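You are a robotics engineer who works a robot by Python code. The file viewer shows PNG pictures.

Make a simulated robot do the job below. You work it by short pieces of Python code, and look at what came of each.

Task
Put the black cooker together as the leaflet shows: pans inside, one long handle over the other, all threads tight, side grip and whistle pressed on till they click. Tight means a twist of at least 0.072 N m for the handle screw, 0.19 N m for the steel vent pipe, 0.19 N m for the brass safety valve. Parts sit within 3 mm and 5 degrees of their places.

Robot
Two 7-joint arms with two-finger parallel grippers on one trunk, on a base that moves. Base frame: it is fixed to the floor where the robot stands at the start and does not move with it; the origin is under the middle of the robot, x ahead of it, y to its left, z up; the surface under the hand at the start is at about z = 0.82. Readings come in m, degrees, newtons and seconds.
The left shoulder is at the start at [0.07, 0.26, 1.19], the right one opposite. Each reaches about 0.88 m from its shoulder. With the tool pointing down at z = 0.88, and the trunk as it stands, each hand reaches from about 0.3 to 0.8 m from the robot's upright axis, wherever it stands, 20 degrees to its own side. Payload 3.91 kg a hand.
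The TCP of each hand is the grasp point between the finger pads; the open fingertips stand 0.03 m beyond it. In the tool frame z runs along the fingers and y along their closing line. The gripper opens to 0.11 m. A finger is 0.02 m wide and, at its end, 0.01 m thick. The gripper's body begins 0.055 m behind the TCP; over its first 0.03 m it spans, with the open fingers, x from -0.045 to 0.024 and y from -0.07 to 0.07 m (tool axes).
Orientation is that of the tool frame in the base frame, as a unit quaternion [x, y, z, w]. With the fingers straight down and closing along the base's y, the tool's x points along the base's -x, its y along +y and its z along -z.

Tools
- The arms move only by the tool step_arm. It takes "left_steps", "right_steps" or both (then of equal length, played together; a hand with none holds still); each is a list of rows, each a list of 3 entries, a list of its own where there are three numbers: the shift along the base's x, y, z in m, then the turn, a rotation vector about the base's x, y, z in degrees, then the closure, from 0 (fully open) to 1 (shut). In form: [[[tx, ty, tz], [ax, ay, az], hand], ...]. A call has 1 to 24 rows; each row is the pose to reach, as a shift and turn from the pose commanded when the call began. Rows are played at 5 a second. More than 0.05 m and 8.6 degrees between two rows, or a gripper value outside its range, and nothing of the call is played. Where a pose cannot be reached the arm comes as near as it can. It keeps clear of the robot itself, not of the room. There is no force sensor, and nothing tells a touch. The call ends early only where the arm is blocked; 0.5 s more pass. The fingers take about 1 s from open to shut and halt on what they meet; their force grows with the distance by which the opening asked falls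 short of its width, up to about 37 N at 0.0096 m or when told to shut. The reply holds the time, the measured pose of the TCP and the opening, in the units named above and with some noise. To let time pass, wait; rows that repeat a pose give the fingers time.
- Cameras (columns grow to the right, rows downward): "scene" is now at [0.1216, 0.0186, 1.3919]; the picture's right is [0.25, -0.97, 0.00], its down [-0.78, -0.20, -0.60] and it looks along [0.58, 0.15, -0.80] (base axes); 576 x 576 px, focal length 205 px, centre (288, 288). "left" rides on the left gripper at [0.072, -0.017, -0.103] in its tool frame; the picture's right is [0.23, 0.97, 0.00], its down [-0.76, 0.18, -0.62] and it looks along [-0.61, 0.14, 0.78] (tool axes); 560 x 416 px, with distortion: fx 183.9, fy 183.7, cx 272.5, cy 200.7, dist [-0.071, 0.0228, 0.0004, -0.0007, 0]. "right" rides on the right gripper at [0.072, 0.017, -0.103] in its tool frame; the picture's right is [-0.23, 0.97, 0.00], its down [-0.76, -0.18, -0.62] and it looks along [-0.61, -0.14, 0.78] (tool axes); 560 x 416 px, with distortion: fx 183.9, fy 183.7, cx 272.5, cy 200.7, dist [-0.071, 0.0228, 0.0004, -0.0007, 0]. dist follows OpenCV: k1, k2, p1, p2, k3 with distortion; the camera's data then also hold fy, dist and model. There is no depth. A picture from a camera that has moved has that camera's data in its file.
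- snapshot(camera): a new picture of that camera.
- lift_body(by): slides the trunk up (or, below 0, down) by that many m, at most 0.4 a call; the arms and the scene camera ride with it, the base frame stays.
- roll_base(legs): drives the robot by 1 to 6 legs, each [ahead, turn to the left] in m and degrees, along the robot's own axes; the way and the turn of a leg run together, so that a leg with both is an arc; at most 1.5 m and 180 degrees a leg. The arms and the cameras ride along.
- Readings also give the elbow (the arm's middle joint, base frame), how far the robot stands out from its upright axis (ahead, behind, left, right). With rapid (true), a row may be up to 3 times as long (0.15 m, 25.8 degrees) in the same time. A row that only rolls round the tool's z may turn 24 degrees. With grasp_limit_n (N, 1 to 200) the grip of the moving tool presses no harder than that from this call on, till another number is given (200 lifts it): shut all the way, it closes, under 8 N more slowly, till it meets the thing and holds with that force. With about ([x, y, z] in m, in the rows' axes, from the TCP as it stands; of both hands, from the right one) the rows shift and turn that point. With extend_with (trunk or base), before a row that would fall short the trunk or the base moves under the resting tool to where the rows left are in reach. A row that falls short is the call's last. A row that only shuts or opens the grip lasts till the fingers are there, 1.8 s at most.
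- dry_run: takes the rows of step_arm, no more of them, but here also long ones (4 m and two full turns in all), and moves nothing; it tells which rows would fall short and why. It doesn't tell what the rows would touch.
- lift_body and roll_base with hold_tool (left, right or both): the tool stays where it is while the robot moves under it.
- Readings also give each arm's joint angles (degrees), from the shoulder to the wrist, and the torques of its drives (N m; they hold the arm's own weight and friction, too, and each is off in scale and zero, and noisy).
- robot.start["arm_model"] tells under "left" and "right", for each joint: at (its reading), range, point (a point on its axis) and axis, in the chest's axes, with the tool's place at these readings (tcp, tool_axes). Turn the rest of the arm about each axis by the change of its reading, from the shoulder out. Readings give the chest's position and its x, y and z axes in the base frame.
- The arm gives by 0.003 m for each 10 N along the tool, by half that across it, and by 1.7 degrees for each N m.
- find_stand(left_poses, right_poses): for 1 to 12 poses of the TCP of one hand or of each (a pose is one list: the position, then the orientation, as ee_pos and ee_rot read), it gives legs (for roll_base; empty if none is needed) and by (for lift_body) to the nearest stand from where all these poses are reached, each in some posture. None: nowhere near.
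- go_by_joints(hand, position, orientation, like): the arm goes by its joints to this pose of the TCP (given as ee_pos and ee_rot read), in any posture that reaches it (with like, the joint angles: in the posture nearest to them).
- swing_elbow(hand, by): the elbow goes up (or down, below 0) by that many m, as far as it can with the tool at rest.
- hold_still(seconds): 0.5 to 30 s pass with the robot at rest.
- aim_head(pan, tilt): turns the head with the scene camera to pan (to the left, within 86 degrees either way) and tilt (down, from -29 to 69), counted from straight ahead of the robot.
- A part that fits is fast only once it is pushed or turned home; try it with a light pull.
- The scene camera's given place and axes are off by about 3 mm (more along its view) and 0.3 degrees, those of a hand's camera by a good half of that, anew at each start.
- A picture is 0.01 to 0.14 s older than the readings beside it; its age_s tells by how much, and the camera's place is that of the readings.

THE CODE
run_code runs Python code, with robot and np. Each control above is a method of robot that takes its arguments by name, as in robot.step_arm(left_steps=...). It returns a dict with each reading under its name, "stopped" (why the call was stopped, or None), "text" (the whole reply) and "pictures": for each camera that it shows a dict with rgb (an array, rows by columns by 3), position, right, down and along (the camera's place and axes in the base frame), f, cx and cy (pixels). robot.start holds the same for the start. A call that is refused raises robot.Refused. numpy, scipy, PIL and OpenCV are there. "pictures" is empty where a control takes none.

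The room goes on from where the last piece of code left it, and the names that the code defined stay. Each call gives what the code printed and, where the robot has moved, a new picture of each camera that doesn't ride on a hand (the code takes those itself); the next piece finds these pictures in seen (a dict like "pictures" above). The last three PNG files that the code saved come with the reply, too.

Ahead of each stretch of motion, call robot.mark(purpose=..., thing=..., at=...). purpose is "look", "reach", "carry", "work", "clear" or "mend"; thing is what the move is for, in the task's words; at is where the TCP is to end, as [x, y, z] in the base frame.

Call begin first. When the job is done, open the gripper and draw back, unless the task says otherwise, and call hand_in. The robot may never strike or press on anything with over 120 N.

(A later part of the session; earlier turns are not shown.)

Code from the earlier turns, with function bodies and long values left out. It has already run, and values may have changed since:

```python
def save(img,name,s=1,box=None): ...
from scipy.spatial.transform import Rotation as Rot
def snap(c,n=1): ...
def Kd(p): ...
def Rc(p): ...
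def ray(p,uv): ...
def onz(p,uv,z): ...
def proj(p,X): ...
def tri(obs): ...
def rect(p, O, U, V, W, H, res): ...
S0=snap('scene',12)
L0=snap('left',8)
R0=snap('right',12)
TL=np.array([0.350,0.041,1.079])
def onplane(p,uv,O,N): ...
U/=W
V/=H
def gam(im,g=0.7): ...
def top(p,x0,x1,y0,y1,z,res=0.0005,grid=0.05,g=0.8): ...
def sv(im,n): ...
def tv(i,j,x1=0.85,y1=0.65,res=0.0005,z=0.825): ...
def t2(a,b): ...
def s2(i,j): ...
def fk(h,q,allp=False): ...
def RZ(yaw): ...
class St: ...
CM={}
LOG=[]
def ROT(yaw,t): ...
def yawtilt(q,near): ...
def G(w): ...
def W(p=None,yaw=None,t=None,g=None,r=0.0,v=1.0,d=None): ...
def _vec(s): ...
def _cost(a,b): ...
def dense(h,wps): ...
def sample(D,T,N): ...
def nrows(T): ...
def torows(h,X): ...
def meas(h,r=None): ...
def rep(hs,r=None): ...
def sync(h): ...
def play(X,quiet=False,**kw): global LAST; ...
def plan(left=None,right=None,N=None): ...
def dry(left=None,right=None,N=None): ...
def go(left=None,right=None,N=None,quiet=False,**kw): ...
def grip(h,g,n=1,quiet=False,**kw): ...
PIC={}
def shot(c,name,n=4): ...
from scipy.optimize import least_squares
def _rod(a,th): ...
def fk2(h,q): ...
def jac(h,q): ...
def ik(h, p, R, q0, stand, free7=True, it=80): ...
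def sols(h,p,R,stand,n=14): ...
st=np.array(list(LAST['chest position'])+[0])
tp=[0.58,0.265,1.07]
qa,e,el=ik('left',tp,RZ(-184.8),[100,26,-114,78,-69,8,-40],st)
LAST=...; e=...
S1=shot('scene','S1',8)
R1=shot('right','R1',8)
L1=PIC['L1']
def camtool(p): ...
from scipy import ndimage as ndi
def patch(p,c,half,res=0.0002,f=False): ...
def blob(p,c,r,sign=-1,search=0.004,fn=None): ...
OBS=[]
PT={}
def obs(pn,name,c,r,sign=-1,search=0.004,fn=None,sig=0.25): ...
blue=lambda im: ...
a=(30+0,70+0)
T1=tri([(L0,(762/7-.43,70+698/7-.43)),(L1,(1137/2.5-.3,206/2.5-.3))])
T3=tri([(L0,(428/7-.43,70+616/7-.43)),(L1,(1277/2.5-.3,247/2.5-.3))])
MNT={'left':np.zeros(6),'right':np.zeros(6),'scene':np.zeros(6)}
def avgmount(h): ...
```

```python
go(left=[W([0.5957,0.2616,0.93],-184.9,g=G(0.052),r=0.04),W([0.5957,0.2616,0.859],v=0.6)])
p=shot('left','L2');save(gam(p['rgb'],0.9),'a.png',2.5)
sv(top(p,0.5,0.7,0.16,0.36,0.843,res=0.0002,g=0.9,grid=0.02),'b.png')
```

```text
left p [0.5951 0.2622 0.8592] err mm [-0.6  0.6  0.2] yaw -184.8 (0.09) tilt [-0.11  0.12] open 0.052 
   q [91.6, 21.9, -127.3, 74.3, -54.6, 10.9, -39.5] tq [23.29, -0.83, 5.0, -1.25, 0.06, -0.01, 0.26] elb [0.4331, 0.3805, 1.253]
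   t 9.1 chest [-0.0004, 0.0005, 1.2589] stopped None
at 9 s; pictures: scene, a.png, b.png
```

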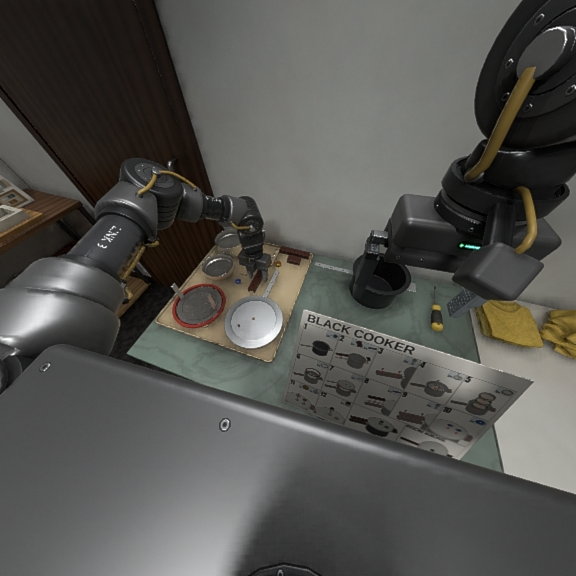

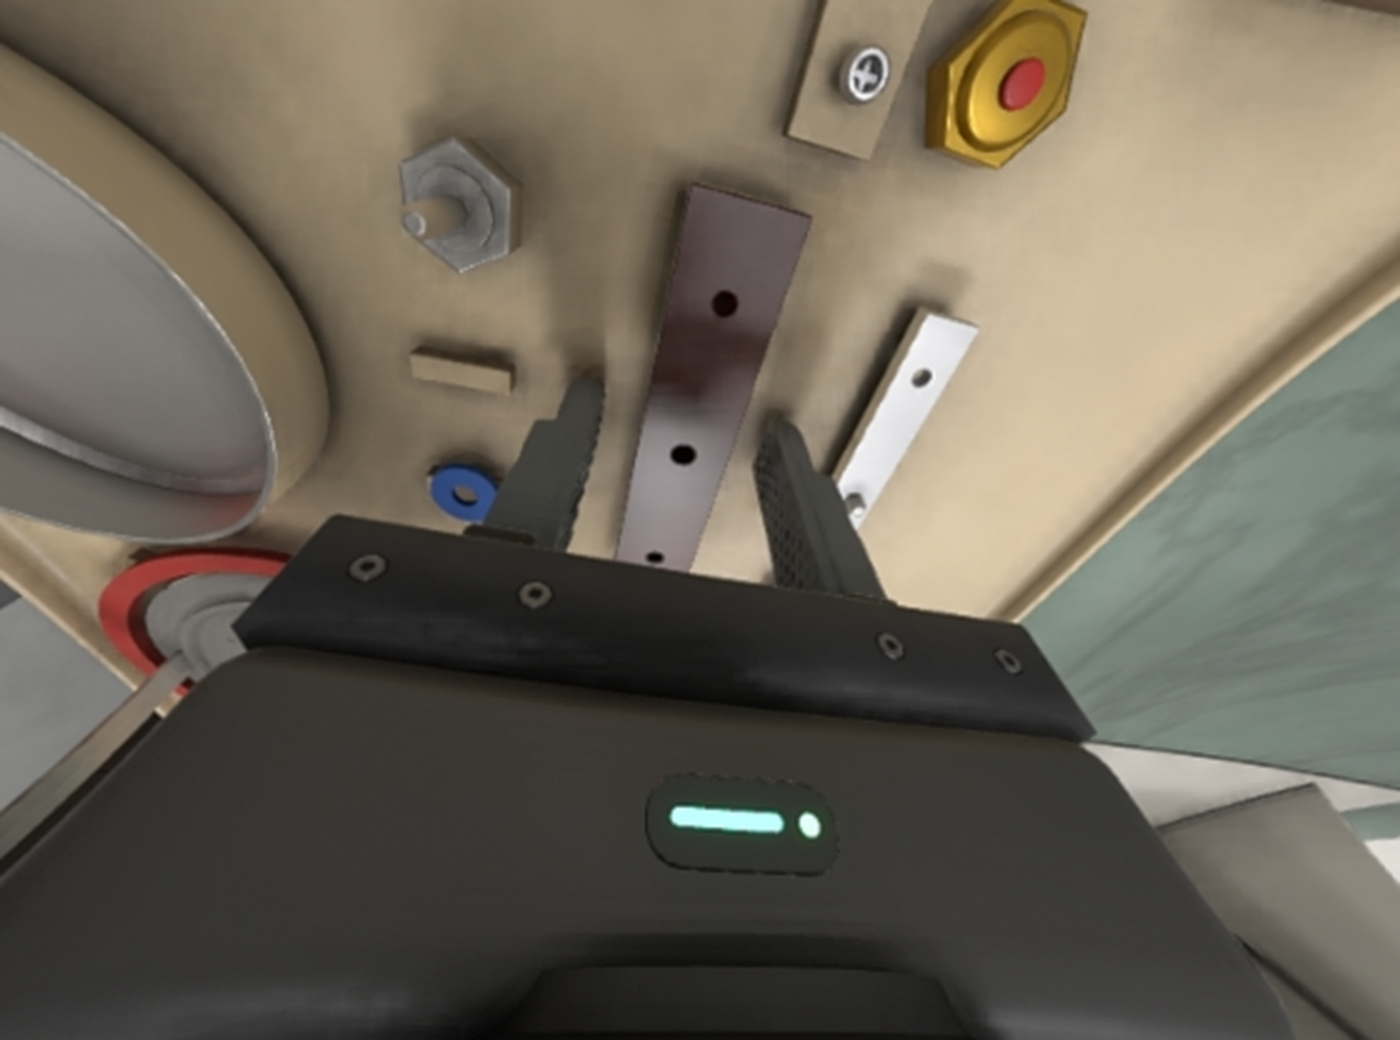

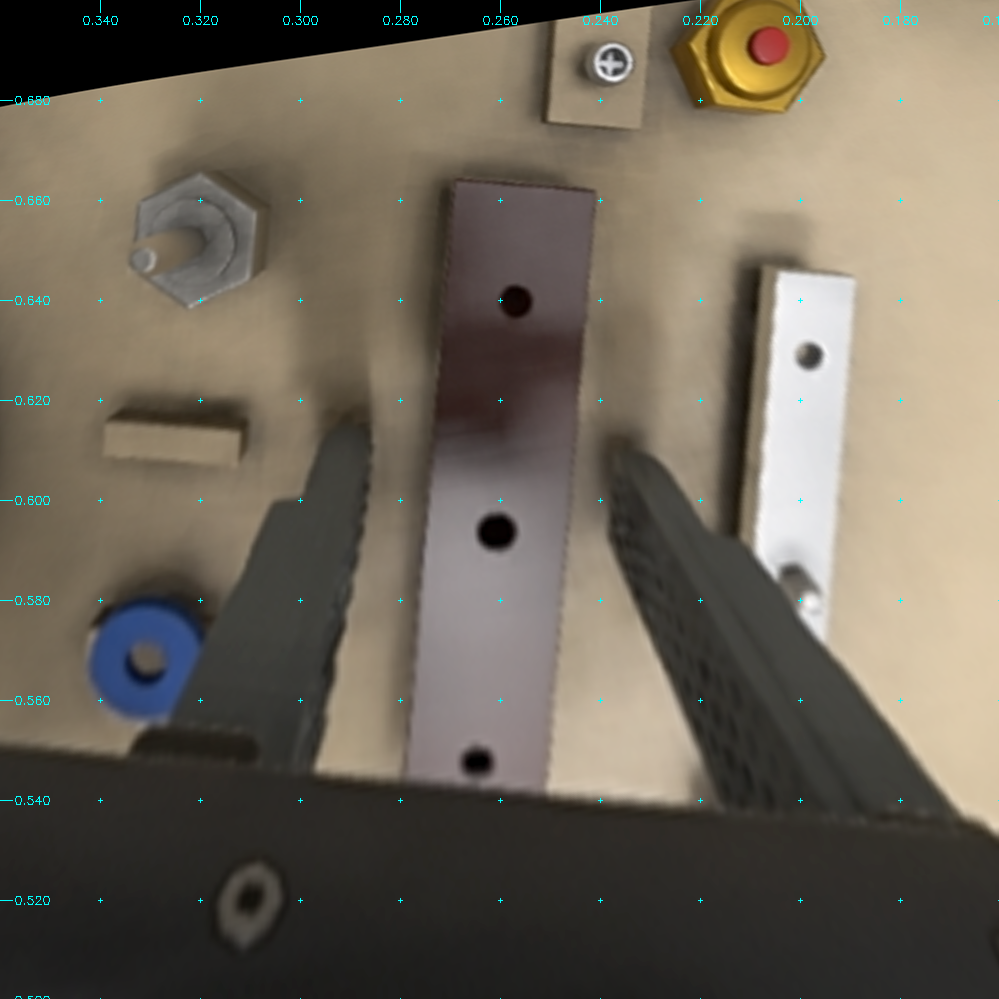

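```python
def prep(p):
    if 'pos0' in p: return
    p['pos0']=np.array(p['position']);p['R0']=Rc(p)
    h=p['cam']
    if h=='scene': return
    r=p['read'];c=p['cmd'];pm=np.array(r[h+'_ee_pos']);Rm=Rot.from_quat(r[h+'_ee_rot']);Rk=ROT(c['yaw'],c['t'])
    Rg=Rot.from_matrix(p['R0'])*MR0[h].inv()
    free=np.linalg.norm(pm-c['p'])<0.0018 and (Rm*Rk.inv()).magnitude()<0.006 and not p.get('contact')
    R=Rot.concatenate([Rm,Rg]+([Rk] if free else [])).mean()
    pg=p['pos0']-R.apply(MP0[h])
    p['tcp']=(pm*0.45+pg*0.15+c['p']*0.4) if free else pm*0.75+pg*0.25;p['Rt']=R;p['dv']=np.zeros(6)
MP0={};MR0={}
for h in ['left','right']: MP0[h],MR0[h],_=avgmount(h)
def setpose(p,m,dv):
    h=p['cam']
    if h=='scene':
        R=Rot.from_rotvec(dv[3:]).as_matrix()@p['R0']@Rot.from_rotvec(m[3:]).as_matrix();pos=p['pos0']+p['R0']@m[:3]+dv[:3]
    else:
        Rt=Rot.from_rotvec(dv[3:])*p['Rt'];R=(Rt*Rot.from_rotvec(m[3:])*MR0[h]).as_matrix();pos=p['tcp']+dv[:3]+Rt.apply(MP0[h]+m[:3])
    p['position']=pos;p['right'],p['down'],p['along']=R.T
def shot(c,name,n=4,contact=False):
    p=snap(c,n);p['read']=LAST;p['cam']=c;p['contact']=contact
    if c!='scene': p['cmd']=dict(CM[c])
    prep(p);p['dv']=np.zeros(6);setpose(p,MNT[c],p['dv']);PIC[name]=p;return p
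DIST=[('hA1','hA2',0.045),('hA2','hA3',0.045),('pt1','pt3',0.09),('lt1','lt3',0.09)]
def BA(verbose=True,useD=True):
    for p in PIC.values(): prep(p);p.setdefault('dv',np.zeros(6))
    pn=sorted({o[0] for o in OBS});xs=sorted({o[1] for o in OBS});cams=['left','right','scene']
    byp={n:[o for o in OBS if o[0]==n] for n in pn}
    x0=np.r_[np.concatenate([MNT[c] for c in cams]),np.concatenate([PIC[n]['dv'] for n in pn]),np.concatenate([PT[x] for x in xs])]*1e3
    def un(x):
        x=x/1e3;return {c:x[6*i:6*i+6] for i,c in enumerate(cams)},{n:x[18+6*i:24+6*i] for i,n in enumerate(pn)},{n:x[18+6*len(pn)+3*i:21+6*len(pn)+3*i] for i,n in enumerate(xs)}
    def f(x,det=False):
        m,dv,X=un(x);r=[];D={}
        for c in cams: r.append(m[c]/(np.r_[[.002]*3,[.004]*3] if c!='scene' else np.r_[[.004]*3,[.006]*3]))
        for n in pn:
            p=PIC[n];setpose(p,m[p['cam']],dv[n]);r.append(dv[n]/(np.r_[[.0004]*3,[.001]*3] if p['cam']!='scene' else np.r_[[.001]*3,[.002]*3]))
            e=proj(p,[X[o[1]] for o in byp[n]])-np.array([o[2] for o in byp[n]]);D[n]=e;r.append((e/np.array([o[3] for o in byp[n]])[:,None]).ravel())
        if useD:
          for a,b,d in DIST:
            if a in X and b in X: r.append([(np.linalg.norm(X[a]-X[b])-d)/0.0002])
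        for n in xs: r.append((X[n]-PT[n])/0.02)
        return D if det else np.concatenate(r)
    s=least_squares(f,x0,loss='soft_l1',f_scale=2.);m,dv,X=un(s.x);D=f(s.x,True)
    MNT.update(m);PT.update(X)
    for n in pn: PIC[n]['dv']=dv[n]
    for p in PIC.values(): setpose(p,MNT[p['cam']],p['dv'])
    if verbose:
        print('cost',s.cost,{c:np.round(m[c]*1e3,2) for c in cams})
        for n in pn: print(n,'dv',np.round(dv[n]*1e3,2),'rms px %.2f'%np.sqrt((D[n]**2).mean()),[(o[1],np.round(e,1)) for o,e in zip(byp[n],D[n]) if np.abs(e).max()>3*o[3]])
for p in PIC.values(): prep(p)
for n,c,r in [('hA1',(0.5475,0.2645,0.843),.003),('hA2',(0.594,0.261,0.843),.0035),('hA3',(0.640,0.257,0.843),.003),('lt3',(0.629,0.198,0.843),.0025)]: print(obs('L2',n,c,r))
obs('L1','lt3',(0.6285,0.1985,0.843),.0025)
red=lambda im: im[...,0]-im[...,1]
print(obs('L2','valve',(0.691,0.206,0.843),.004,1,fn=red),obs('L1','valve',(0.691,0.2065,0.843),.004,1,fn=red))
print(obs('L2','s1',(0.6875,0.2375,0.843),.0035,1,fn=blue),obs('L1','s1',(0.6875,0.239,0.843),.0035,1,fn=blue),obs('L0','s1',(0.686,0.239,0.843),.0035,1,fn=blue,sig=0.5))
for pn in ['L0','L1']:
    for n,c in [('stc',(0.4125,0.2158,0.846)),('sto',(0.3757,0.2537,0.8445))]: print(obs(pn,n,c,.0028,-1,fn=lambda im:im[...,2],sig=0.6))
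BA();print({k:v for k,v in PT.items()})
robot.mark(purpose='carry',thing='long handle',at=[0.666,-0.012,0.92])
grip('left',1.0)
p=shot('left','L3');sv(top(p,0.5,0.7,0.16,0.36,0.846,res=0.0002,g=0.9,grid=0.02),'b.png')
```

```text
(array([0.5479, 0.2646, 0.843 ]), np.float32(51.3452))
(array([0.5936, 0.2608, 0.843 ]), np.float32(64.93003))
(array([0.64  , 0.2568, 0.843 ]), np.float32(29.748337))
(array([0.6287, 0.1979, 0.843 ]), np.float32(81.615776))
(array([0.6912, 0.2055, 0.843 ]), np.float32(36.93213)) (array([0.6913, 0.2063, 0.843 ]), np.float32(25.809792))
(array([0.6874, 0.2378, 0.843 ]), np.float32(18.765234)) (array([0.6878, 0.2391, 0.843 ]), np.float32(19.463558)) (array([0.687 , 0.2394, 0.843 ]), np.float32(7.9577827))
(array([0.4135, 0.2185, 0.846 ]), np.float32(68.44972))
(array([0.3773, 0.2561, 0.8445]), np.float32(65.7375))
(array([0.4162, 0.2163, 0.846 ]), np.float32(71.4525))
(array([0.3776, 0.254 , 0.8445]), np.float32(58.486595))
cost 4.8927949402493764 {'left': array([-1.03, -0.48,  0.44, -0.58,  1.03,  0.18]), 'right': array([ 0., -0.,  0., -0., -0., -0.]), 'scene': array([ 1.15, -0.95, -0.99,  2.72,  2.06,  0.59])}
L0 dv [ 0.02 -0.    0.04 -0.1  -0.02  0.24] rms px 0.14 []
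L1 dv [ 0.07 -0.18 -0.12 -0.19 -0.12 -0.47] rms px 0.16 []
L2 dv [-0.09  0.2   0.06  0.02  0.02  0.22] rms px 0.04 []
S0 dv [ 0.02 -0.04  0.06  0.01 -0.21 -0.16] rms px 0.18 []
S1 dv [ 0.01 -0.03  0.02 -0.08 -0.11 -0.03] rms px 0.13 []
{'hA1': array([0.5502, 0.265 , 0.8453]), 'hA2': array([0.595 , 0.2613, 0.8459]), 'hA3': array([0.6399, 0.2575, 0.8459]), 'lt1': array([0.5378, 0.2048, 0.8405]), 'w1': array([0.5613, 0.3343, 0.8329]), 'pt3': array([0.6679, 0.0339, 0.897 ]), 'pt1': array([ 0.6607, -0.0559,  0.8969]), 'lt3': array([0.6275, 0.1976, 0.8414]), 'valve': array([0.6902, 0.2058, 0.8424]), 's1': array([0.6863, 0.2385, 0.844 ]), 'stc': array([0.4133, 0.2162, 0.8424]), 'sto': array([0.377 , 0.2547, 0.8439])}
left p [0.5946 0.262  0.859 ] err mm [-1.1  0.4  0. ] yaw -184.7 (0.20) tilt [-0.22  0.12] open 0.0278 
   q [91.6, 22.0, -127.2, 74.5, -54.6, 10.8, -39.4] tq [22.73, -1.7, 4.73, -0.84, 0.08, -0.01, 0.21] elb [0.4278, 0.3757, 1.2524]
   t 9.8 chest [-0.0002, 0.0004, 1.2589] stopped None
at 10 s; pictures: scene, b.png
```

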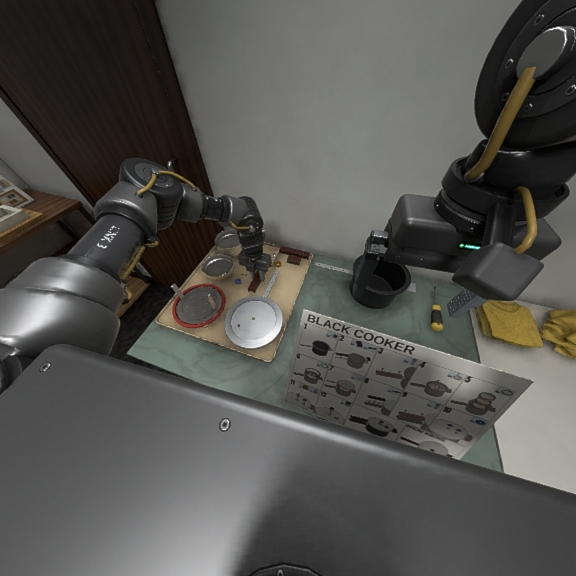

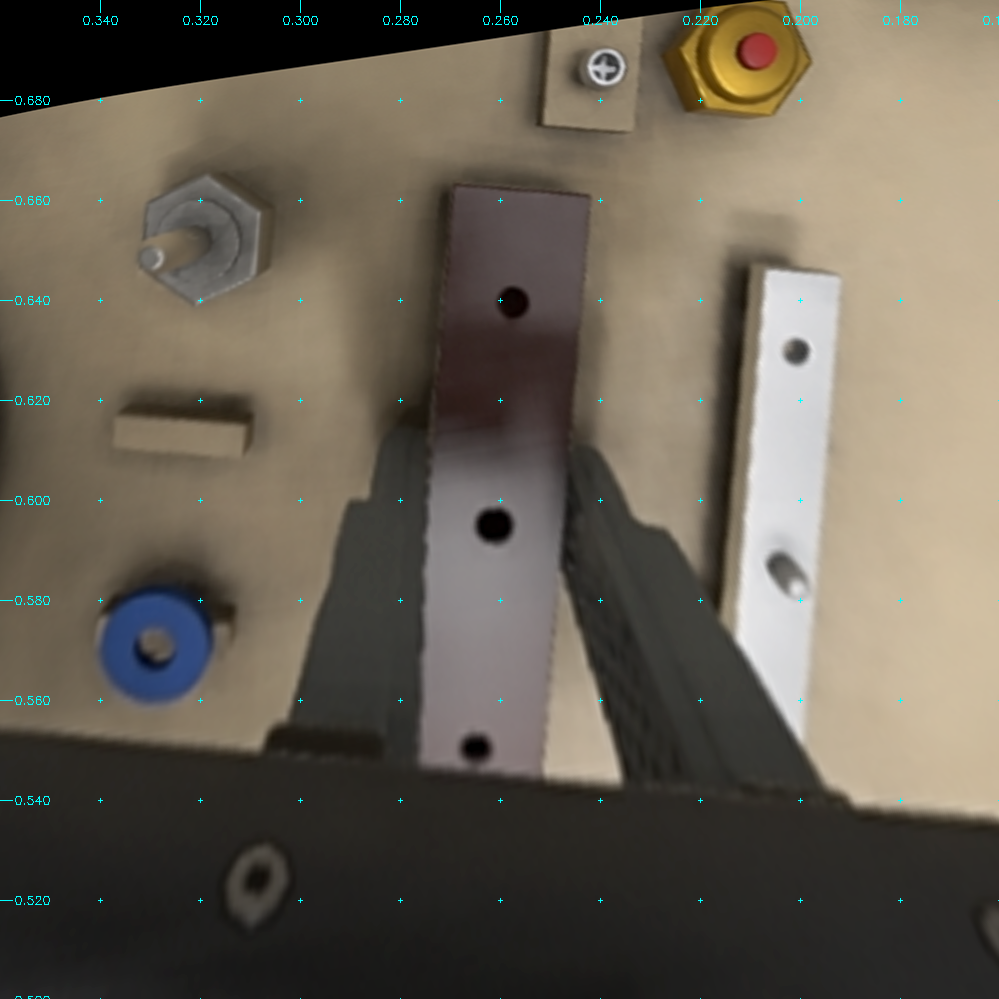

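```python
ql=list(map(float,RZ(-95).as_quat()));qr=list(map(float,RZ(85).as_quat()))
for x in [0.74,0.77,0.80,0.83,0.86,0.9]:
    print(x,robot.find_stand(left_poses=[[x,0.26,0.95]+ql],right_poses=[[x,-0.26,0.95]+qr])['text'].replace('\n',' '))
print(robot.find_stand(left_poses=[[0.766,0.155,0.858]+ql,[0.65,-0.176,1.0]+ql,[0.755,0.315,0.86]+ql,[0.42,0.36,0.93]+ql],right_poses=[[0.64,-0.29,0.93]+qr])['text'])
print(robot.find_stand(left_poses=[[0.766,0.155,0.858]+ql,[0.65,-0.176,1.0]+ql,[0.64,-0.29,0.93]+ql,[0.755,0.315,0.86]+ql])['text'])
```

```text
0.74 legs: None by: None
0.77 legs: None by: None
0.8 legs: None by: None
0.83 legs: None by: None
0.86 legs: None by: None
0.9 legs: None by: None
legs: [[0.0, -90.0], [0.075, 0.0], [0.0, 75.0]]
by: -0.1
legs: [[0.0, -60.0]]
by: -0.1
at 10 s; pictures: scene
```

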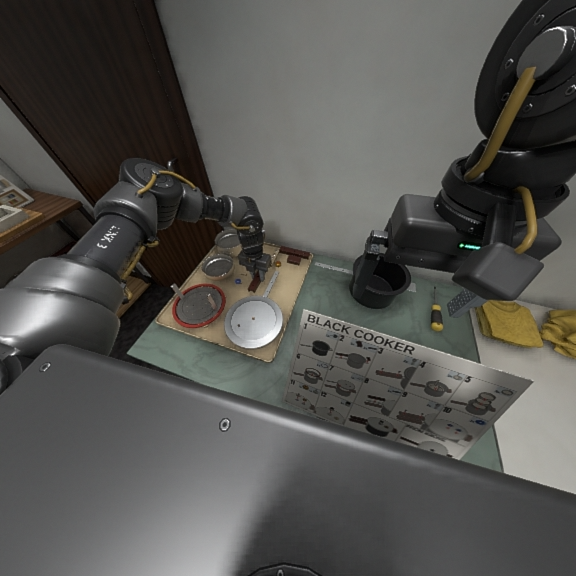

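```python
save(gam(L1['rgb'],0.6),'a.png',12,(335,0,420,50))
S2=shot('scene','S2',16)
a=np.hstack([gam(S0['rgb'],0.5)[228:262,275:315],gam(S2['rgb'],0.5)[240:274,275:315]]);save(a,'b.png',16)
a=rect(S0,TL+U*.08+V*.02,U,V,1000,900,0.0001);sv(gam(a),'c.png')
```

```text
at 10 s; pictures: a.png, b.png, c.png
```

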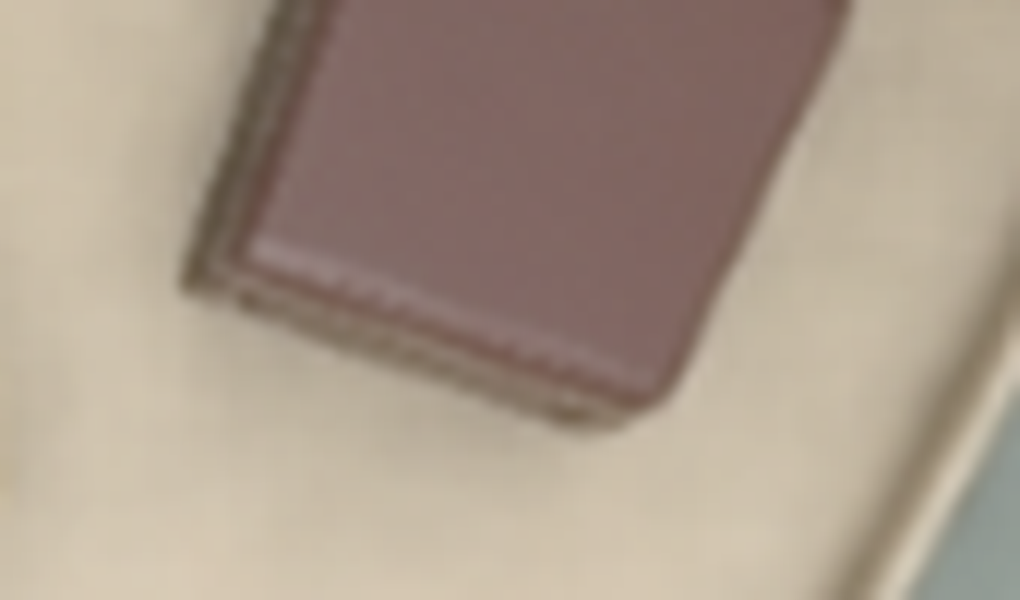

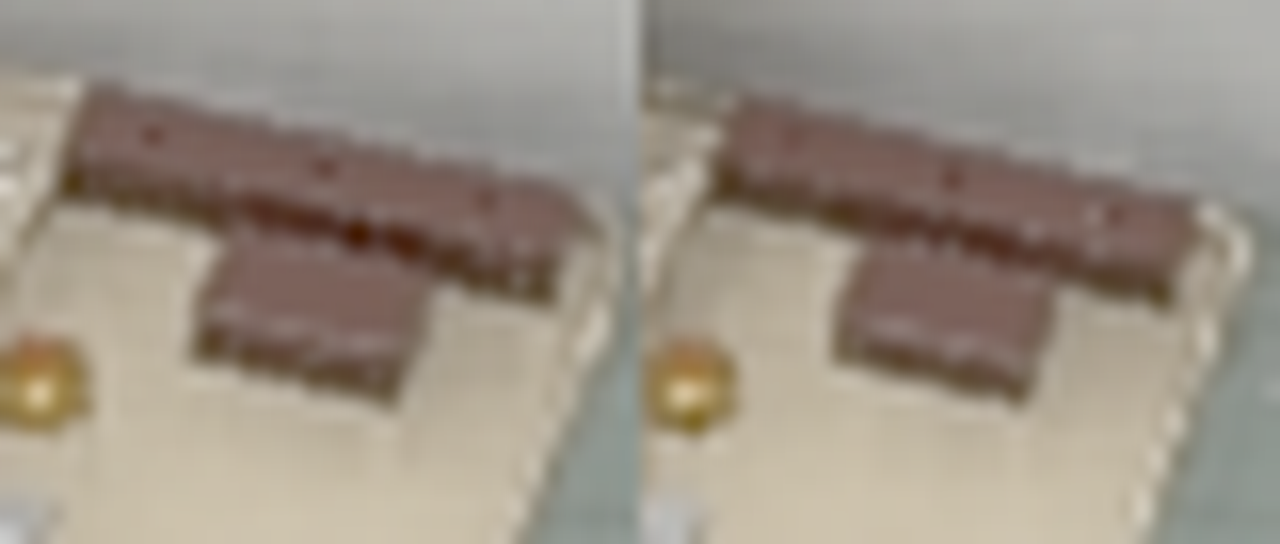

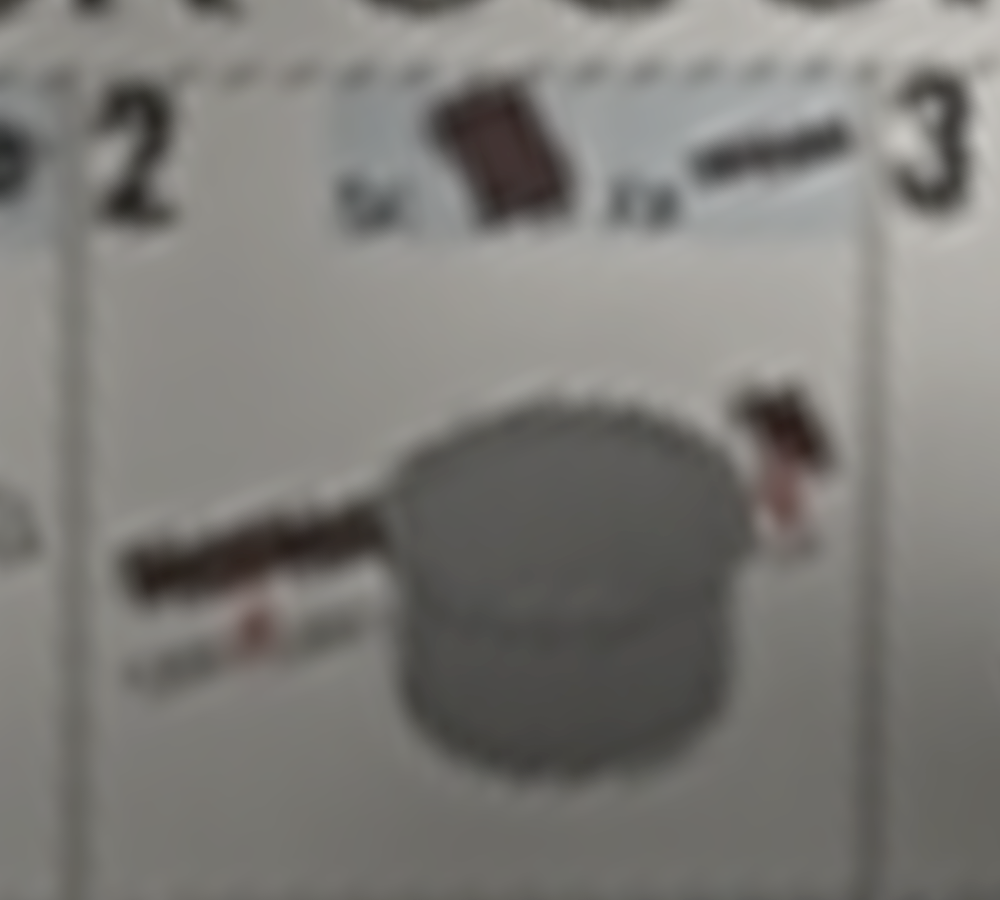

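```python
KP=[('tang',(0.664,-0.011,0.92),-95),('sg',(0.725,0.145,0.858),-5),('lug',(0.64,-0.29,0.92),-95),('hB',(0.766,0.155,0.858),-95),('s4',(0.76,0.232,0.87),-5),('whistle',(0.75,0.317,0.86),-5),('pan',(0.69,0.44,0.89),-5),('tabR',(0.4185,0.3625,0.92),-5),('lid',(0.413,0.216,0.87),-5),('potc',(0.65,-0.176,1.08),-95),('potc',(0.65,-0.176,0.95),-95),('valve',(0.61,-0.22,0.98),-95)]
for hd in [-28,-35]:
    st=np.array([0,0,1.259,hd]);print(hd)
    for n,p,y in KP:
        q,e,el=ik('left',p,RZ(y),[95,20,-120,75,-60,10,100],st);print('  ',n,np.round(q),'%.4f'%e,np.round(el,2))
```

```text
-28
   tang [  93.   31. -113.   78.  -69.    7.   71.] 0.0000 [0.56 0.19 1.26]
   sg [  81.   45. -105.   64.  -69.    4.  133.] 0.0000 [0.55 0.28 1.21]
   lug [  89.  -20. -147.   21.  -30.   65.  105.] 0.1504 [ 0.42 -0.09  1.22]
   hB [  80.   38. -105.   44.  -70.   10.   31.] 0.0000 [0.56 0.24 1.2 ]
   s4 [  81.   48. -105.   50.  -70.    9.  117.] 0.0000 [0.55 0.3  1.21]
   whistle [  78.   55. -102.   47.  -69.    9.  107.] 0.0000 [0.53 0.35 1.2 ]
   pan [ 78.  74. -98.  60. -71.   7. 100.] 0.0000 [0.47 0.45 1.23]
   tabR [ 22. 105. -62. 136. -52. -16. 143.] 0.0000 [0.35 0.53 1.33]
   lid [  73.   70. -106.  141.  -73.  -29.  180.] 0.0000 [0.48 0.43 1.2 ]
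   potc [ 110.    3. -126.   56.  -72.   36.   75.] 0.0000 [0.5  0.02 1.37]
   potc [  94.    4. -117.   50.  -71.   20.   71.] 0.0000 [0.52 0.02 1.27]
   valve [  98.   -1. -119.   54.  -71.   24.   80.] 0.0000 [ 0.5  -0.01  1.3 ]
-35
   tang [  93.   43. -112.   87.  -70.    3.   75.] 0.0000 [0.59 0.2  1.26]
   sg [  79.   57. -102.   73.  -68.    1.  136.] 0.0000 [0.56 0.29 1.21]
   lug [  89.  -10. -143.   27.  -58.   45.   81.] 0.0000 [ 0.46 -0.11  1.23]
   hB [  79.   53. -103.   57.  -69.    6.   36.] 0.0000 [0.57 0.26 1.21]
   s4 [  79.   62. -101.   60.  -69.    6.  120.] 0.0000 [0.55 0.32 1.22]
   whistle [ 74.  68. -97.  56. -68.   7. 109.] 0.0000 [0.53 0.36 1.21]
   pan [ 61.  85. -83.  64. -70.   7. 100.] 0.0000 [0.47 0.45 1.23]
   tabR [ 28. 114. -82. 136. -36. -17. 136.] 0.0000 [0.37 0.5  1.37]
   lid [ 55.  81. -92. 144. -71. -32. 178.] 0.0000 [0.48 0.43 1.21]
   potc [ 112.   16. -123.   70.  -72.   29.   82.] 0.0000 [0.54 0.04 1.38]
   potc [  96.   18. -116.   66.  -70.   15.   79.] 0.0000 [0.56 0.03 1.28]
   valve [ 100.   12. -117.   68.  -70.   18.   87.] 0.0000 [0.54 0.   1.31]
at 10 s; pictures: none, as the robot has not moved
```

```python
def base_turn(a,hold=None):
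    global LAST
    b0=np.array(LAST['robot x, y, heading']);c0=np.array(LAST['chest position'])
    LAST=robot.roll_base(legs=[[0.0,float(a)]]);b1=np.array(LAST['robot x, y, heading']);Rz=Rot.from_euler('z',b1[2]-b0[2],degrees=True)
    for h in CM:
        CM[h]['p']=Rz.apply(CM[h]['p']-np.r_[b0[:2],0])+np.r_[b1[:2],0];CM[h]['yaw']+=b1[2]-b0[2];CM[h]['t']=Rz.apply(CM[h]['t'])
    print('base',b1);rep(['left','right'])
wl=[W([0.595,0.2615,0.925],r=0.03,v=0.7),W([0.574,0.259,0.985],-69.7)]
r=dry(left=wl)
if 'fall short' not in r['text']:
    go(left=wl)
    base_turn(-25)
    p=shot('left','L4');save(gam(p['rgb'],0.8),'a.png',2.5)
    sv(top(p,0.58,0.74,-0.12,0.08,0.897,res=0.0002,g=0.9,grid=0.02),'b.png')
```

```text
18 rows: every row is in reach
left p [0.5735 0.2592 0.9857] err mm [-0.5  0.2  0.7] yaw -69.8 (-0.10) tilt [-0.04 -0.25] open 0.0278 
   q [101.7, 28.8, -115.0, 88.5, -70.8, 10.5, 79.5] tq [21.94, -2.28, 7.01, -1.44, 0.01, 0.09, 0.2] elb [0.411, 0.4189, 1.3186]
   t 13.8 chest [0.0003, -0.0003, 1.2628] stopped None
base [  0.001   -0.0022 -24.7   ]
left p [ 0.6303 -0.0088  0.9852] err mm [ 0.3 -1.   0.2] yaw -94.9 (-0.54) tilt [-0.01 -0.32] open 0.0278 
   q [101.6, 28.7, -115.0, 88.4, -70.9, 10.5, 79.3] tq [22.66, -2.26, 6.3, -1.33, -0.02, 0.06, 0.23] elb [0.5485, 0.205, 1.3182]
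right p [ 0.2333 -0.2136  1.2671] err mm [-1.6  1.3  0.2] yaw -25.0 (-0.37) tilt [-0.11  0.02] open 0.1101 
   q [129.1, 16.6, -70.5, 131.4, -83.5, 47.5, -145.6] tq [12.89, 1.19, 5.62, -4.73, 0.15, -0.01, -0.04] elb [0.173, -0.4554, 1.5054]
   t 15.9 chest [-0.0005, -0.0013, 1.2624] stopped None
at 16 s; pictures: scene, a.png, b.png
```

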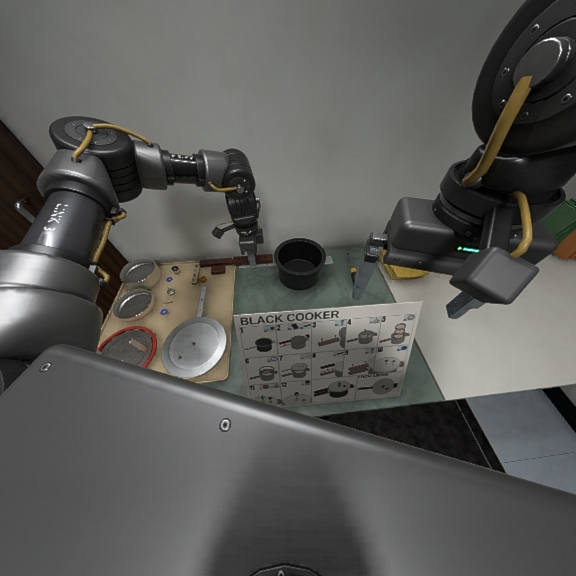

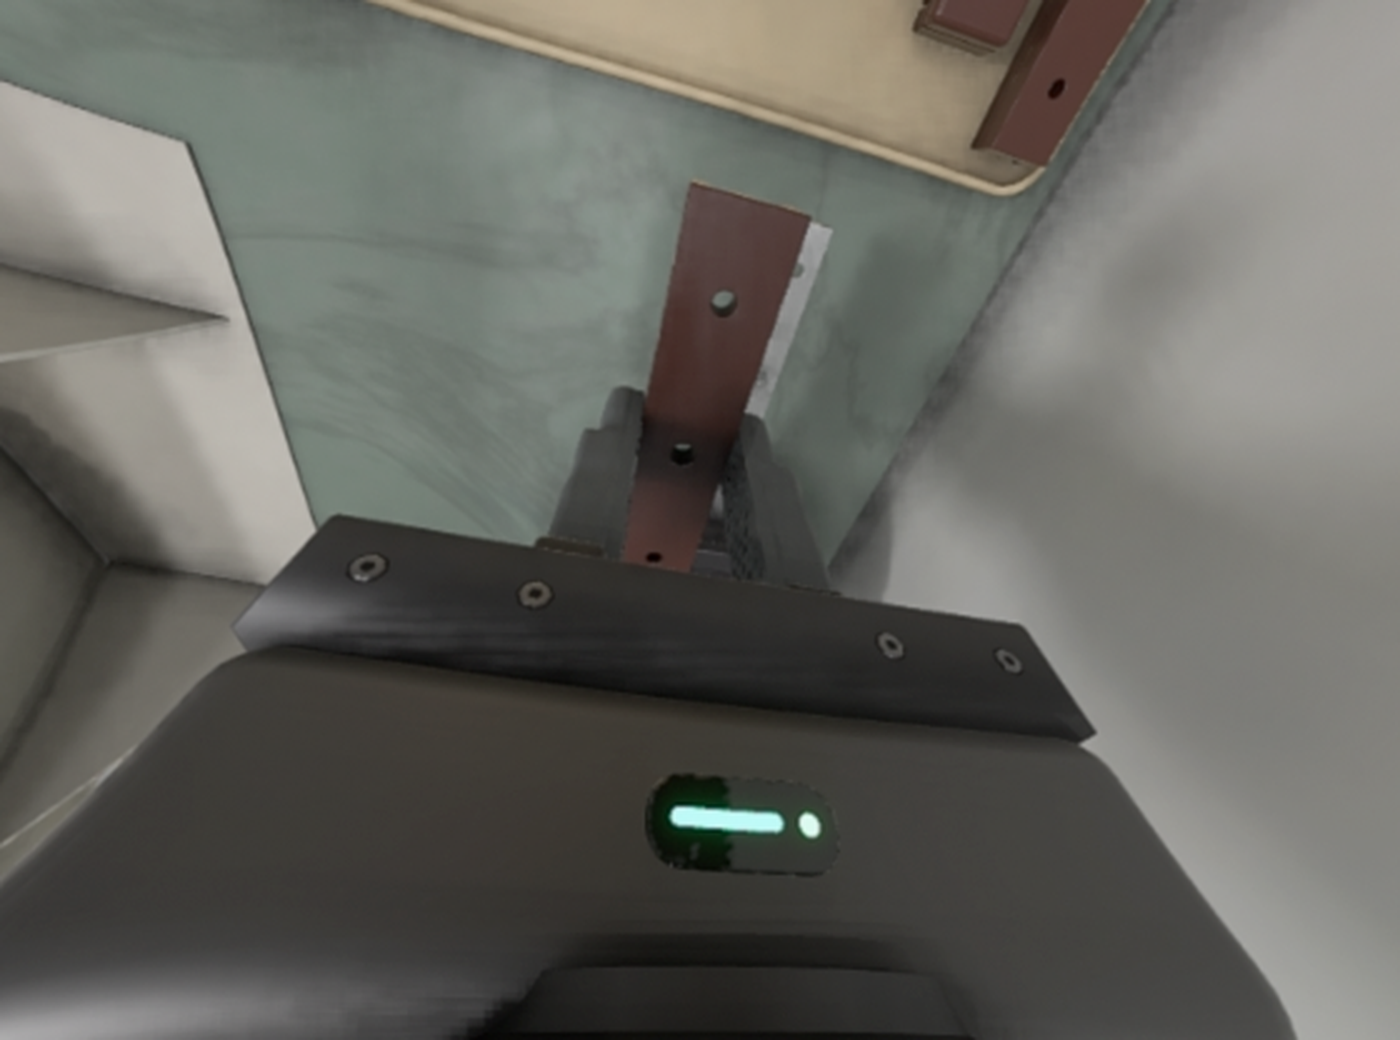

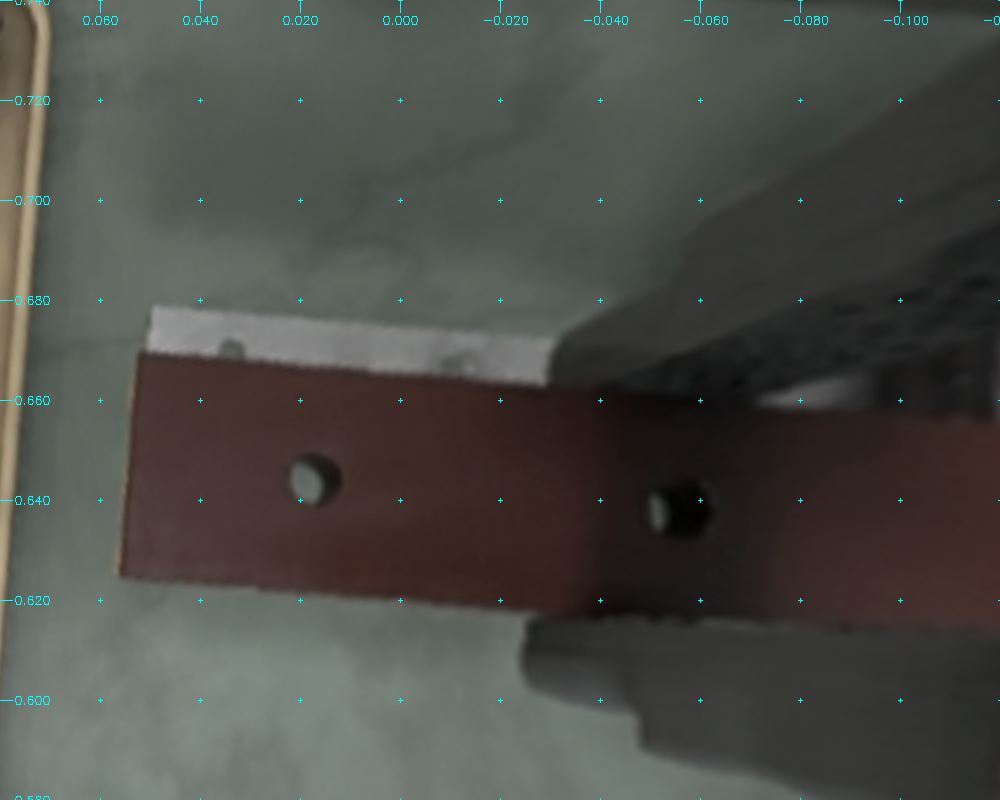

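```python
ax=np.array(LAST['chest axes']);print(ax,np.degrees(np.arctan2(ax[0,1],ax[0,0])))
def chest_heading(r): a=np.array(r['chest axes']);return np.degrees(np.arctan2(a[0,1],a[0,0]))
def base_turn(a):
    global LAST
    h0=chest_heading(LAST);LAST=robot.roll_base(legs=[[0.0,float(a)]]);d=chest_heading(LAST)-h0;Rz=Rot.from_euler('z',d,degrees=True)
    for h in CM:
        CM[h]['p']=Rz.apply(CM[h]['p']);CM[h]['yaw']+=d;CM[h]['t']=Rz.apply(CM[h]['t'])
    e=np.mean([meas(h)[0]-CM[h]['p'] for h in CM],0);e[2]=0
    for h in CM: CM[h]['p']=CM[h]['p']+e
    print('turned',d,'shift',e,LAST['robot x, y, heading']);rep(['left','right'])
d=chest_heading(LAST)-chest_heading(LOG[-1][0]);Rz=Rot.from_euler('z',d,degrees=True)
for h in CM:
    c=LOG[-1][1][h];CM[h].update(p=Rz.apply(c['p']),yaw=c['yaw']+d,t=Rz.apply(c['t']))
rep(['left','right'])
go(left=[W([0.632,-0.008,0.948],-94.6)])
p=shot('left','L5');sv(top(p,0.6,0.72,-0.1,0.08,0.897,res=0.00015,g=0.7,grid=0.02),'b.png')
```

```text
[[ 0.9069 -0.4213 -0.0003]
 [ 0.4213  0.9069  0.0008]
 [-0.0001 -0.0008  1.    ]] -24.917204197572705
left p [ 0.6303 -0.0088  0.9852] err mm [ 0.6 -1.9  0.2] yaw -94.9 (-0.33) tilt [-0.01 -0.32] open 0.0278 
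   q [101.6, 28.7, -115.0, 88.4, -70.9, 10.5, 79.3] tq [22.66, -2.26, 6.3, -1.33, -0.02, 0.06, 0.23] elb [0.5485, 0.205, 1.3182]
right p [ 0.2333 -0.2136  1.2671] err mm [-0.5 -1.   0.2] yaw -25.0 (-0.16) tilt [-0.11  0.02] open 0.1101 
   q [129.1, 16.6, -70.5, 131.4, -83.5, 47.5, -145.6] tq [12.89, 1.19, 5.62, -4.73, 0.15, -0.01, -0.04] elb [0.173, -0.4554, 1.5054]
   t 15.9 chest [-0.0005, -0.0013, 1.2624] stopped None
left p [ 0.6312 -0.0072  0.9473] err mm [-0.8  0.8 -0.7] yaw -94.9 (-0.34) tilt [-0.09 -0.24] open 0.0278 
   q [97.5, 28.0, -115.6, 86.0, -68.3, 7.9, 78.1] tq [22.13, -1.69, 6.78, -0.33, 0.11, -0.04, 0.18] elb [0.5494, 0.1983, 1.2981]
   t 16.8 chest [-0.0002, 0.0011, 1.2621] stopped None
at 17 s; pictures: scene, b.png
```

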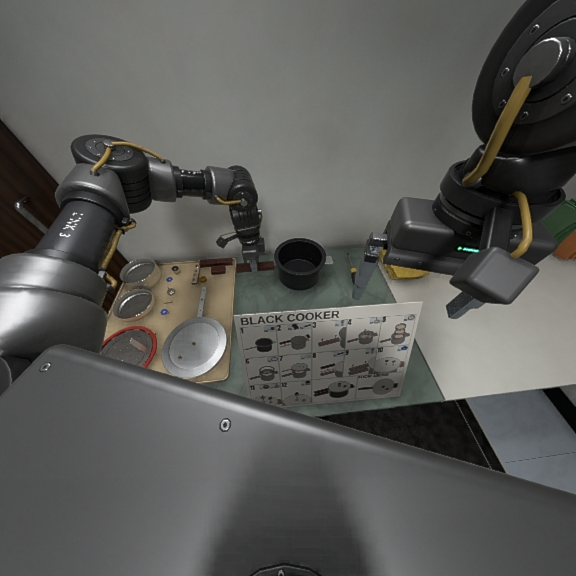

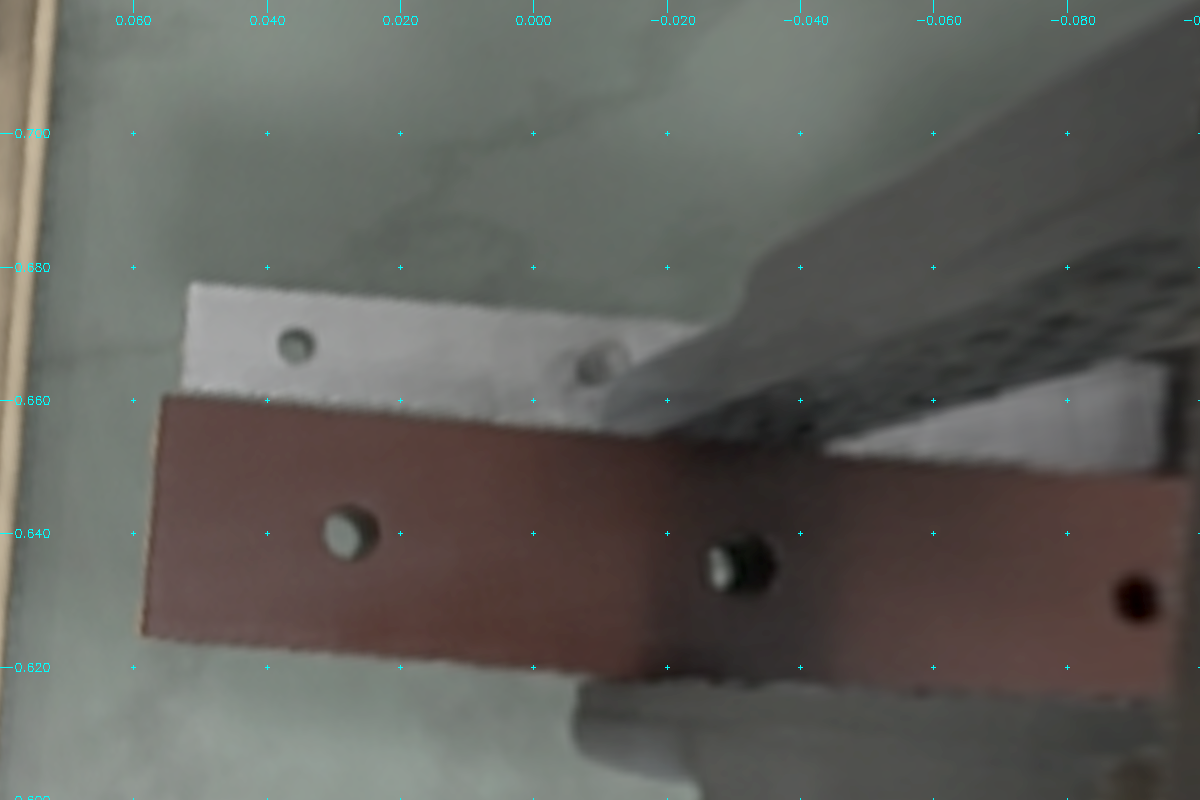

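```python
from scipy.optimize import minimize
def samp(p,X):
    uv=proj(p,X);im=p['rgbf']
    if 'spl' not in p: p['spl']=[ndi.spline_filter(im[...,k]**0.7,3) for k in range(3)]
    return np.stack([ndi.map_coordinates(p['spl'][k],[uv[:,1],uv[:,0]],order=3,prefilter=False,mode='nearest') for k in range(3)],1)
def circ(p,c,r,search=0.002,arc=None,fixr=False,dr=0.0005,n=72,fitz=False):
    c=np.array(c,float);a=np.linspace(0,2*np.pi,n,endpoint=False) if arc is None else np.concatenate([np.radians(np.linspace(a0,a1,n//len(arc))) for a0,a1 in arc])
    E=np.stack([np.cos(a),np.sin(a),0*a],1)
    def sc(x):
        C=c+[x[0]*1e-3,x[1]*1e-3,0];rr=r+(0 if fixr else x[2]*1e-3)
        return -np.sqrt(np.linalg.norm(samp(p,C+E*(rr+dr))-samp(p,C+E*(rr-dr)),axis=1)+0.3).mean()
    g=np.arange(-search,search+1e-9,max(dr,search/8))*1e3;b=min(((sc([i,j,0]),i,j) for i in g for j in g))
    x0=np.array([b[1],b[2],0]);s=minimize(sc,x0,method='Nelder-Mead',options=dict(xatol=0.01,fatol=1e-4,initial_simplex=np.vstack([x0,x0+np.eye(3)*0.3])))
    return c+[s.x[0]*1e-3,s.x[1]*1e-3,0],r+(0 if fixr else s.x[2]*1e-3),-s.fun
def edge(p,A,B,search=0.002,n=30,dr=0.0005):
    A=np.array(A,float);B=np.array(B,float);u=(B-A)/np.linalg.norm(B-A);nn=np.cross([0,0,1],u);off=np.arange(-search,search,0.00005);P=[]
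    for t in np.linspace(0,1,n):
        c=A+(B-A)*t;g=np.linalg.norm(samp(p,c+np.outer(off+dr,nn))-samp(p,c+np.outer(off-dr,nn)),axis=1);P.append((t,off[g.argmax()]))
    P=np.array(P);s=least_squares(lambda x:(x[0]+(x[1]-x[0])*P[:,0]-P[:,1])*1e4,[0,0],loss='cauchy')
    A2=A+nn*s.x[0];B2=B+nn*s.x[1];return A2,B2,np.degrees(np.arctan2(*(B2-A2)[[1,0]]))
def tcp_of(p): return p['tcp']+p['dv'][:3]
def intool(p,X): return (Rot.from_rotvec(p['dv'][3:])*p['Rt']).inv().apply(np.array(X)-tcp_of(p))
def fromtool(p,X): return (Rot.from_rotvec(p['dv'][3:])*p['Rt']).apply(np.array(X))+tcp_of(p)
p=PIC['L5'];p3=PIC['L3']
print('in L3',[intool(p3,circ(p3,PT[n],r)[0]) for n,r in [('hA1',.003),('hA2',.0035),('hA3',.003)]])
zt=tcp_of(p)[2]-0.0131
Hh=[circ(p,fromtool(p,[x,0,0.0131]),r) for x,r in [(0.044,.003),(-0.001,.0035),(-0.046,.003)]]
for h_ in Hh: print(h_,intool(p,h_[0]))
th=circ(p,(0.6683,0.0355,0.897),.0025);print(th)
print(edge(p,(0.6773,0.05,0.897),(0.6715,-0.02,0.897)))
print(edge(p,fromtool(p,[0.064,0.014,0.0131]),fromtool(p,[0.02,0.014,0.0131])),edge(p,fromtool(p,[0.064,-0.014,0.0131]),fromtool(p,[0.02,-0.014,0.0131])))
```

```text
in L3 [array([-0.0454,  0.0008,  0.0137]), array([-0.0001,  0.0007,  0.0131]), array([0.0447, 0.0007, 0.0131])]
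(array([0.6354, 0.0367, 0.9346]), np.float64(0.0030674098277547693), np.float64(3.151910305202099)) [0.0446 0.0006 0.0131]
(array([ 0.6314, -0.0076,  0.9346]), np.float64(0.003619034951912907), np.float64(2.6412623374607156)) [0.0002 0.0004 0.0131]
(array([ 0.6277, -0.0522,  0.9347]), np.float64(0.0024901184707388983), np.float64(3.3815733757189417)) [-0.0446  0.0005  0.0131]
(array([0.6681, 0.0356, 0.897 ]), np.float64(0.00274106893556228), np.float64(3.8830649693079917))
(array([0.6775, 0.05  , 0.897 ]), array([ 0.6718, -0.02  ,  0.897 ]), np.float64(-94.67667035307304))
(array([0.6514, 0.0548, 0.9346]), array([0.647 , 0.011 , 0.9346]), np.float64(-95.71679186536645)) (array([0.6231, 0.0572, 0.9345]), array([0.6195, 0.0133, 0.9345]), np.float64(-94.6256772396398))
at 17 s; pictures: none, as the robot has not moved
```

```python
c=CM['left']['p'].copy();tg=c+[0.0330,-0.0016,0]
go(left=[W([tg[0],tg[1],0.947],-94.3,r=0.008,v=0.4),W([tg[0],tg[1],0.928],v=0.2)])
p=shot('left','L6');sv(top(p,0.62,0.71,-0.1,0.08,tcp_of(p)[2]-0.0131,res=0.00015,g=0.6,grid=0.02),'b.png')
```

```text
left p [ 0.6658 -0.0097  0.9279] err mm [ 0.8 -0.1 -0.1] yaw -94.9 (-0.64) tilt [-0.01 -0.32] open 0.0278 
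   q [94.8, 25.2, -117.3, 74.8, -66.6, 10.5, 70.7] tq [23.84, -1.3, 6.21, -0.87, 0.12, 0.0, 0.33] elb [0.5502, 0.1791, 1.2788]
   t 18.1 chest [0.0003, 0.0001, 1.2631] stopped None
at 18 s; pictures: scene, b.png
```

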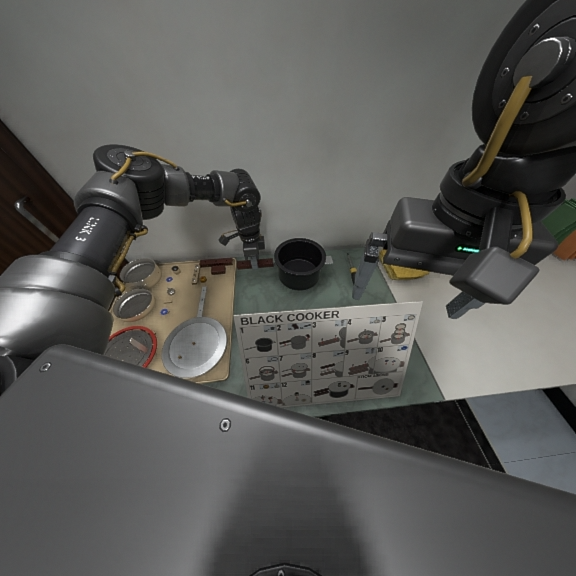

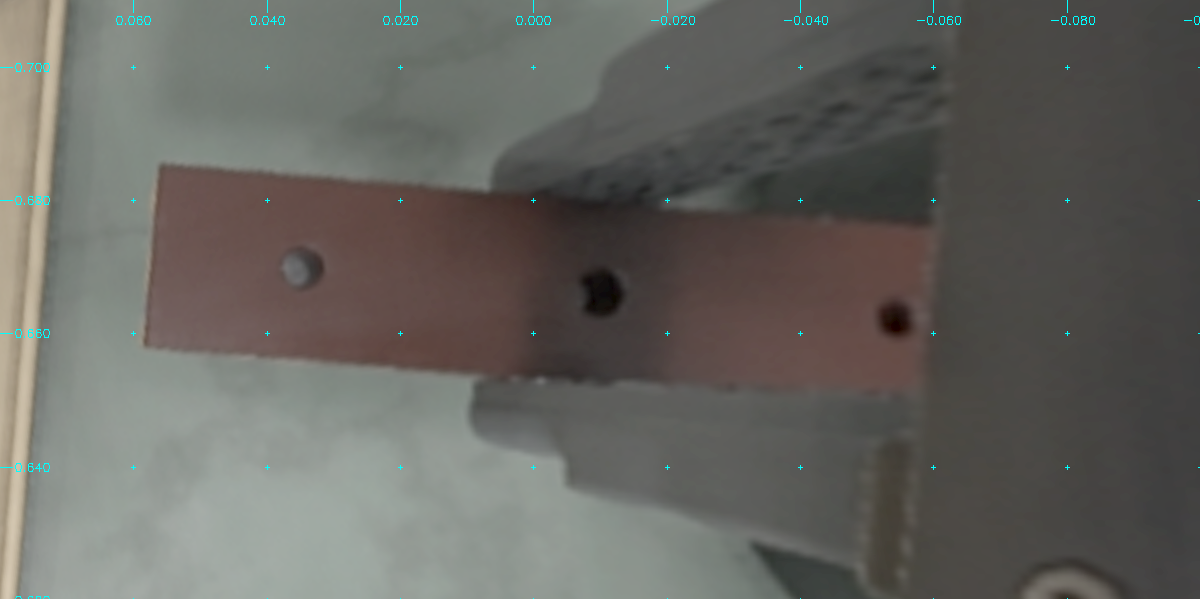

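```python
go(left=[W([tg[0],tg[1],0.9175],v=0.08)])
p=shot('left','L7',contact=True);sv(top(p,0.62,0.71,-0.1,0.08,tcp_of(p)[2]-0.0131,res=0.00015,g=0.6,grid=0.02),'b.png')
S3=shot('scene','S3',4);save(gam(S3['rgb'],0.6),'a.png',7,(200,210,360,310))
```

```text
left p [ 0.6665 -0.0101  0.9202] err mm [ 1.5 -0.5  2.7] yaw -94.5 (-0.16) tilt [-0.25 -0.23] open 0.0278 
   q [93.9, 25.1, -117.2, 74.1, -66.0, 10.0, 70.7] tq [20.45, -2.96, 4.95, -0.78, 0.15, 0.35, 0.31] elb [0.5501, 0.1798, 1.2725]
   t 19.2 chest [-0.0001, 0.0005, 1.263] stopped None
at 19 s; pictures: scene, b.png, a.png
```

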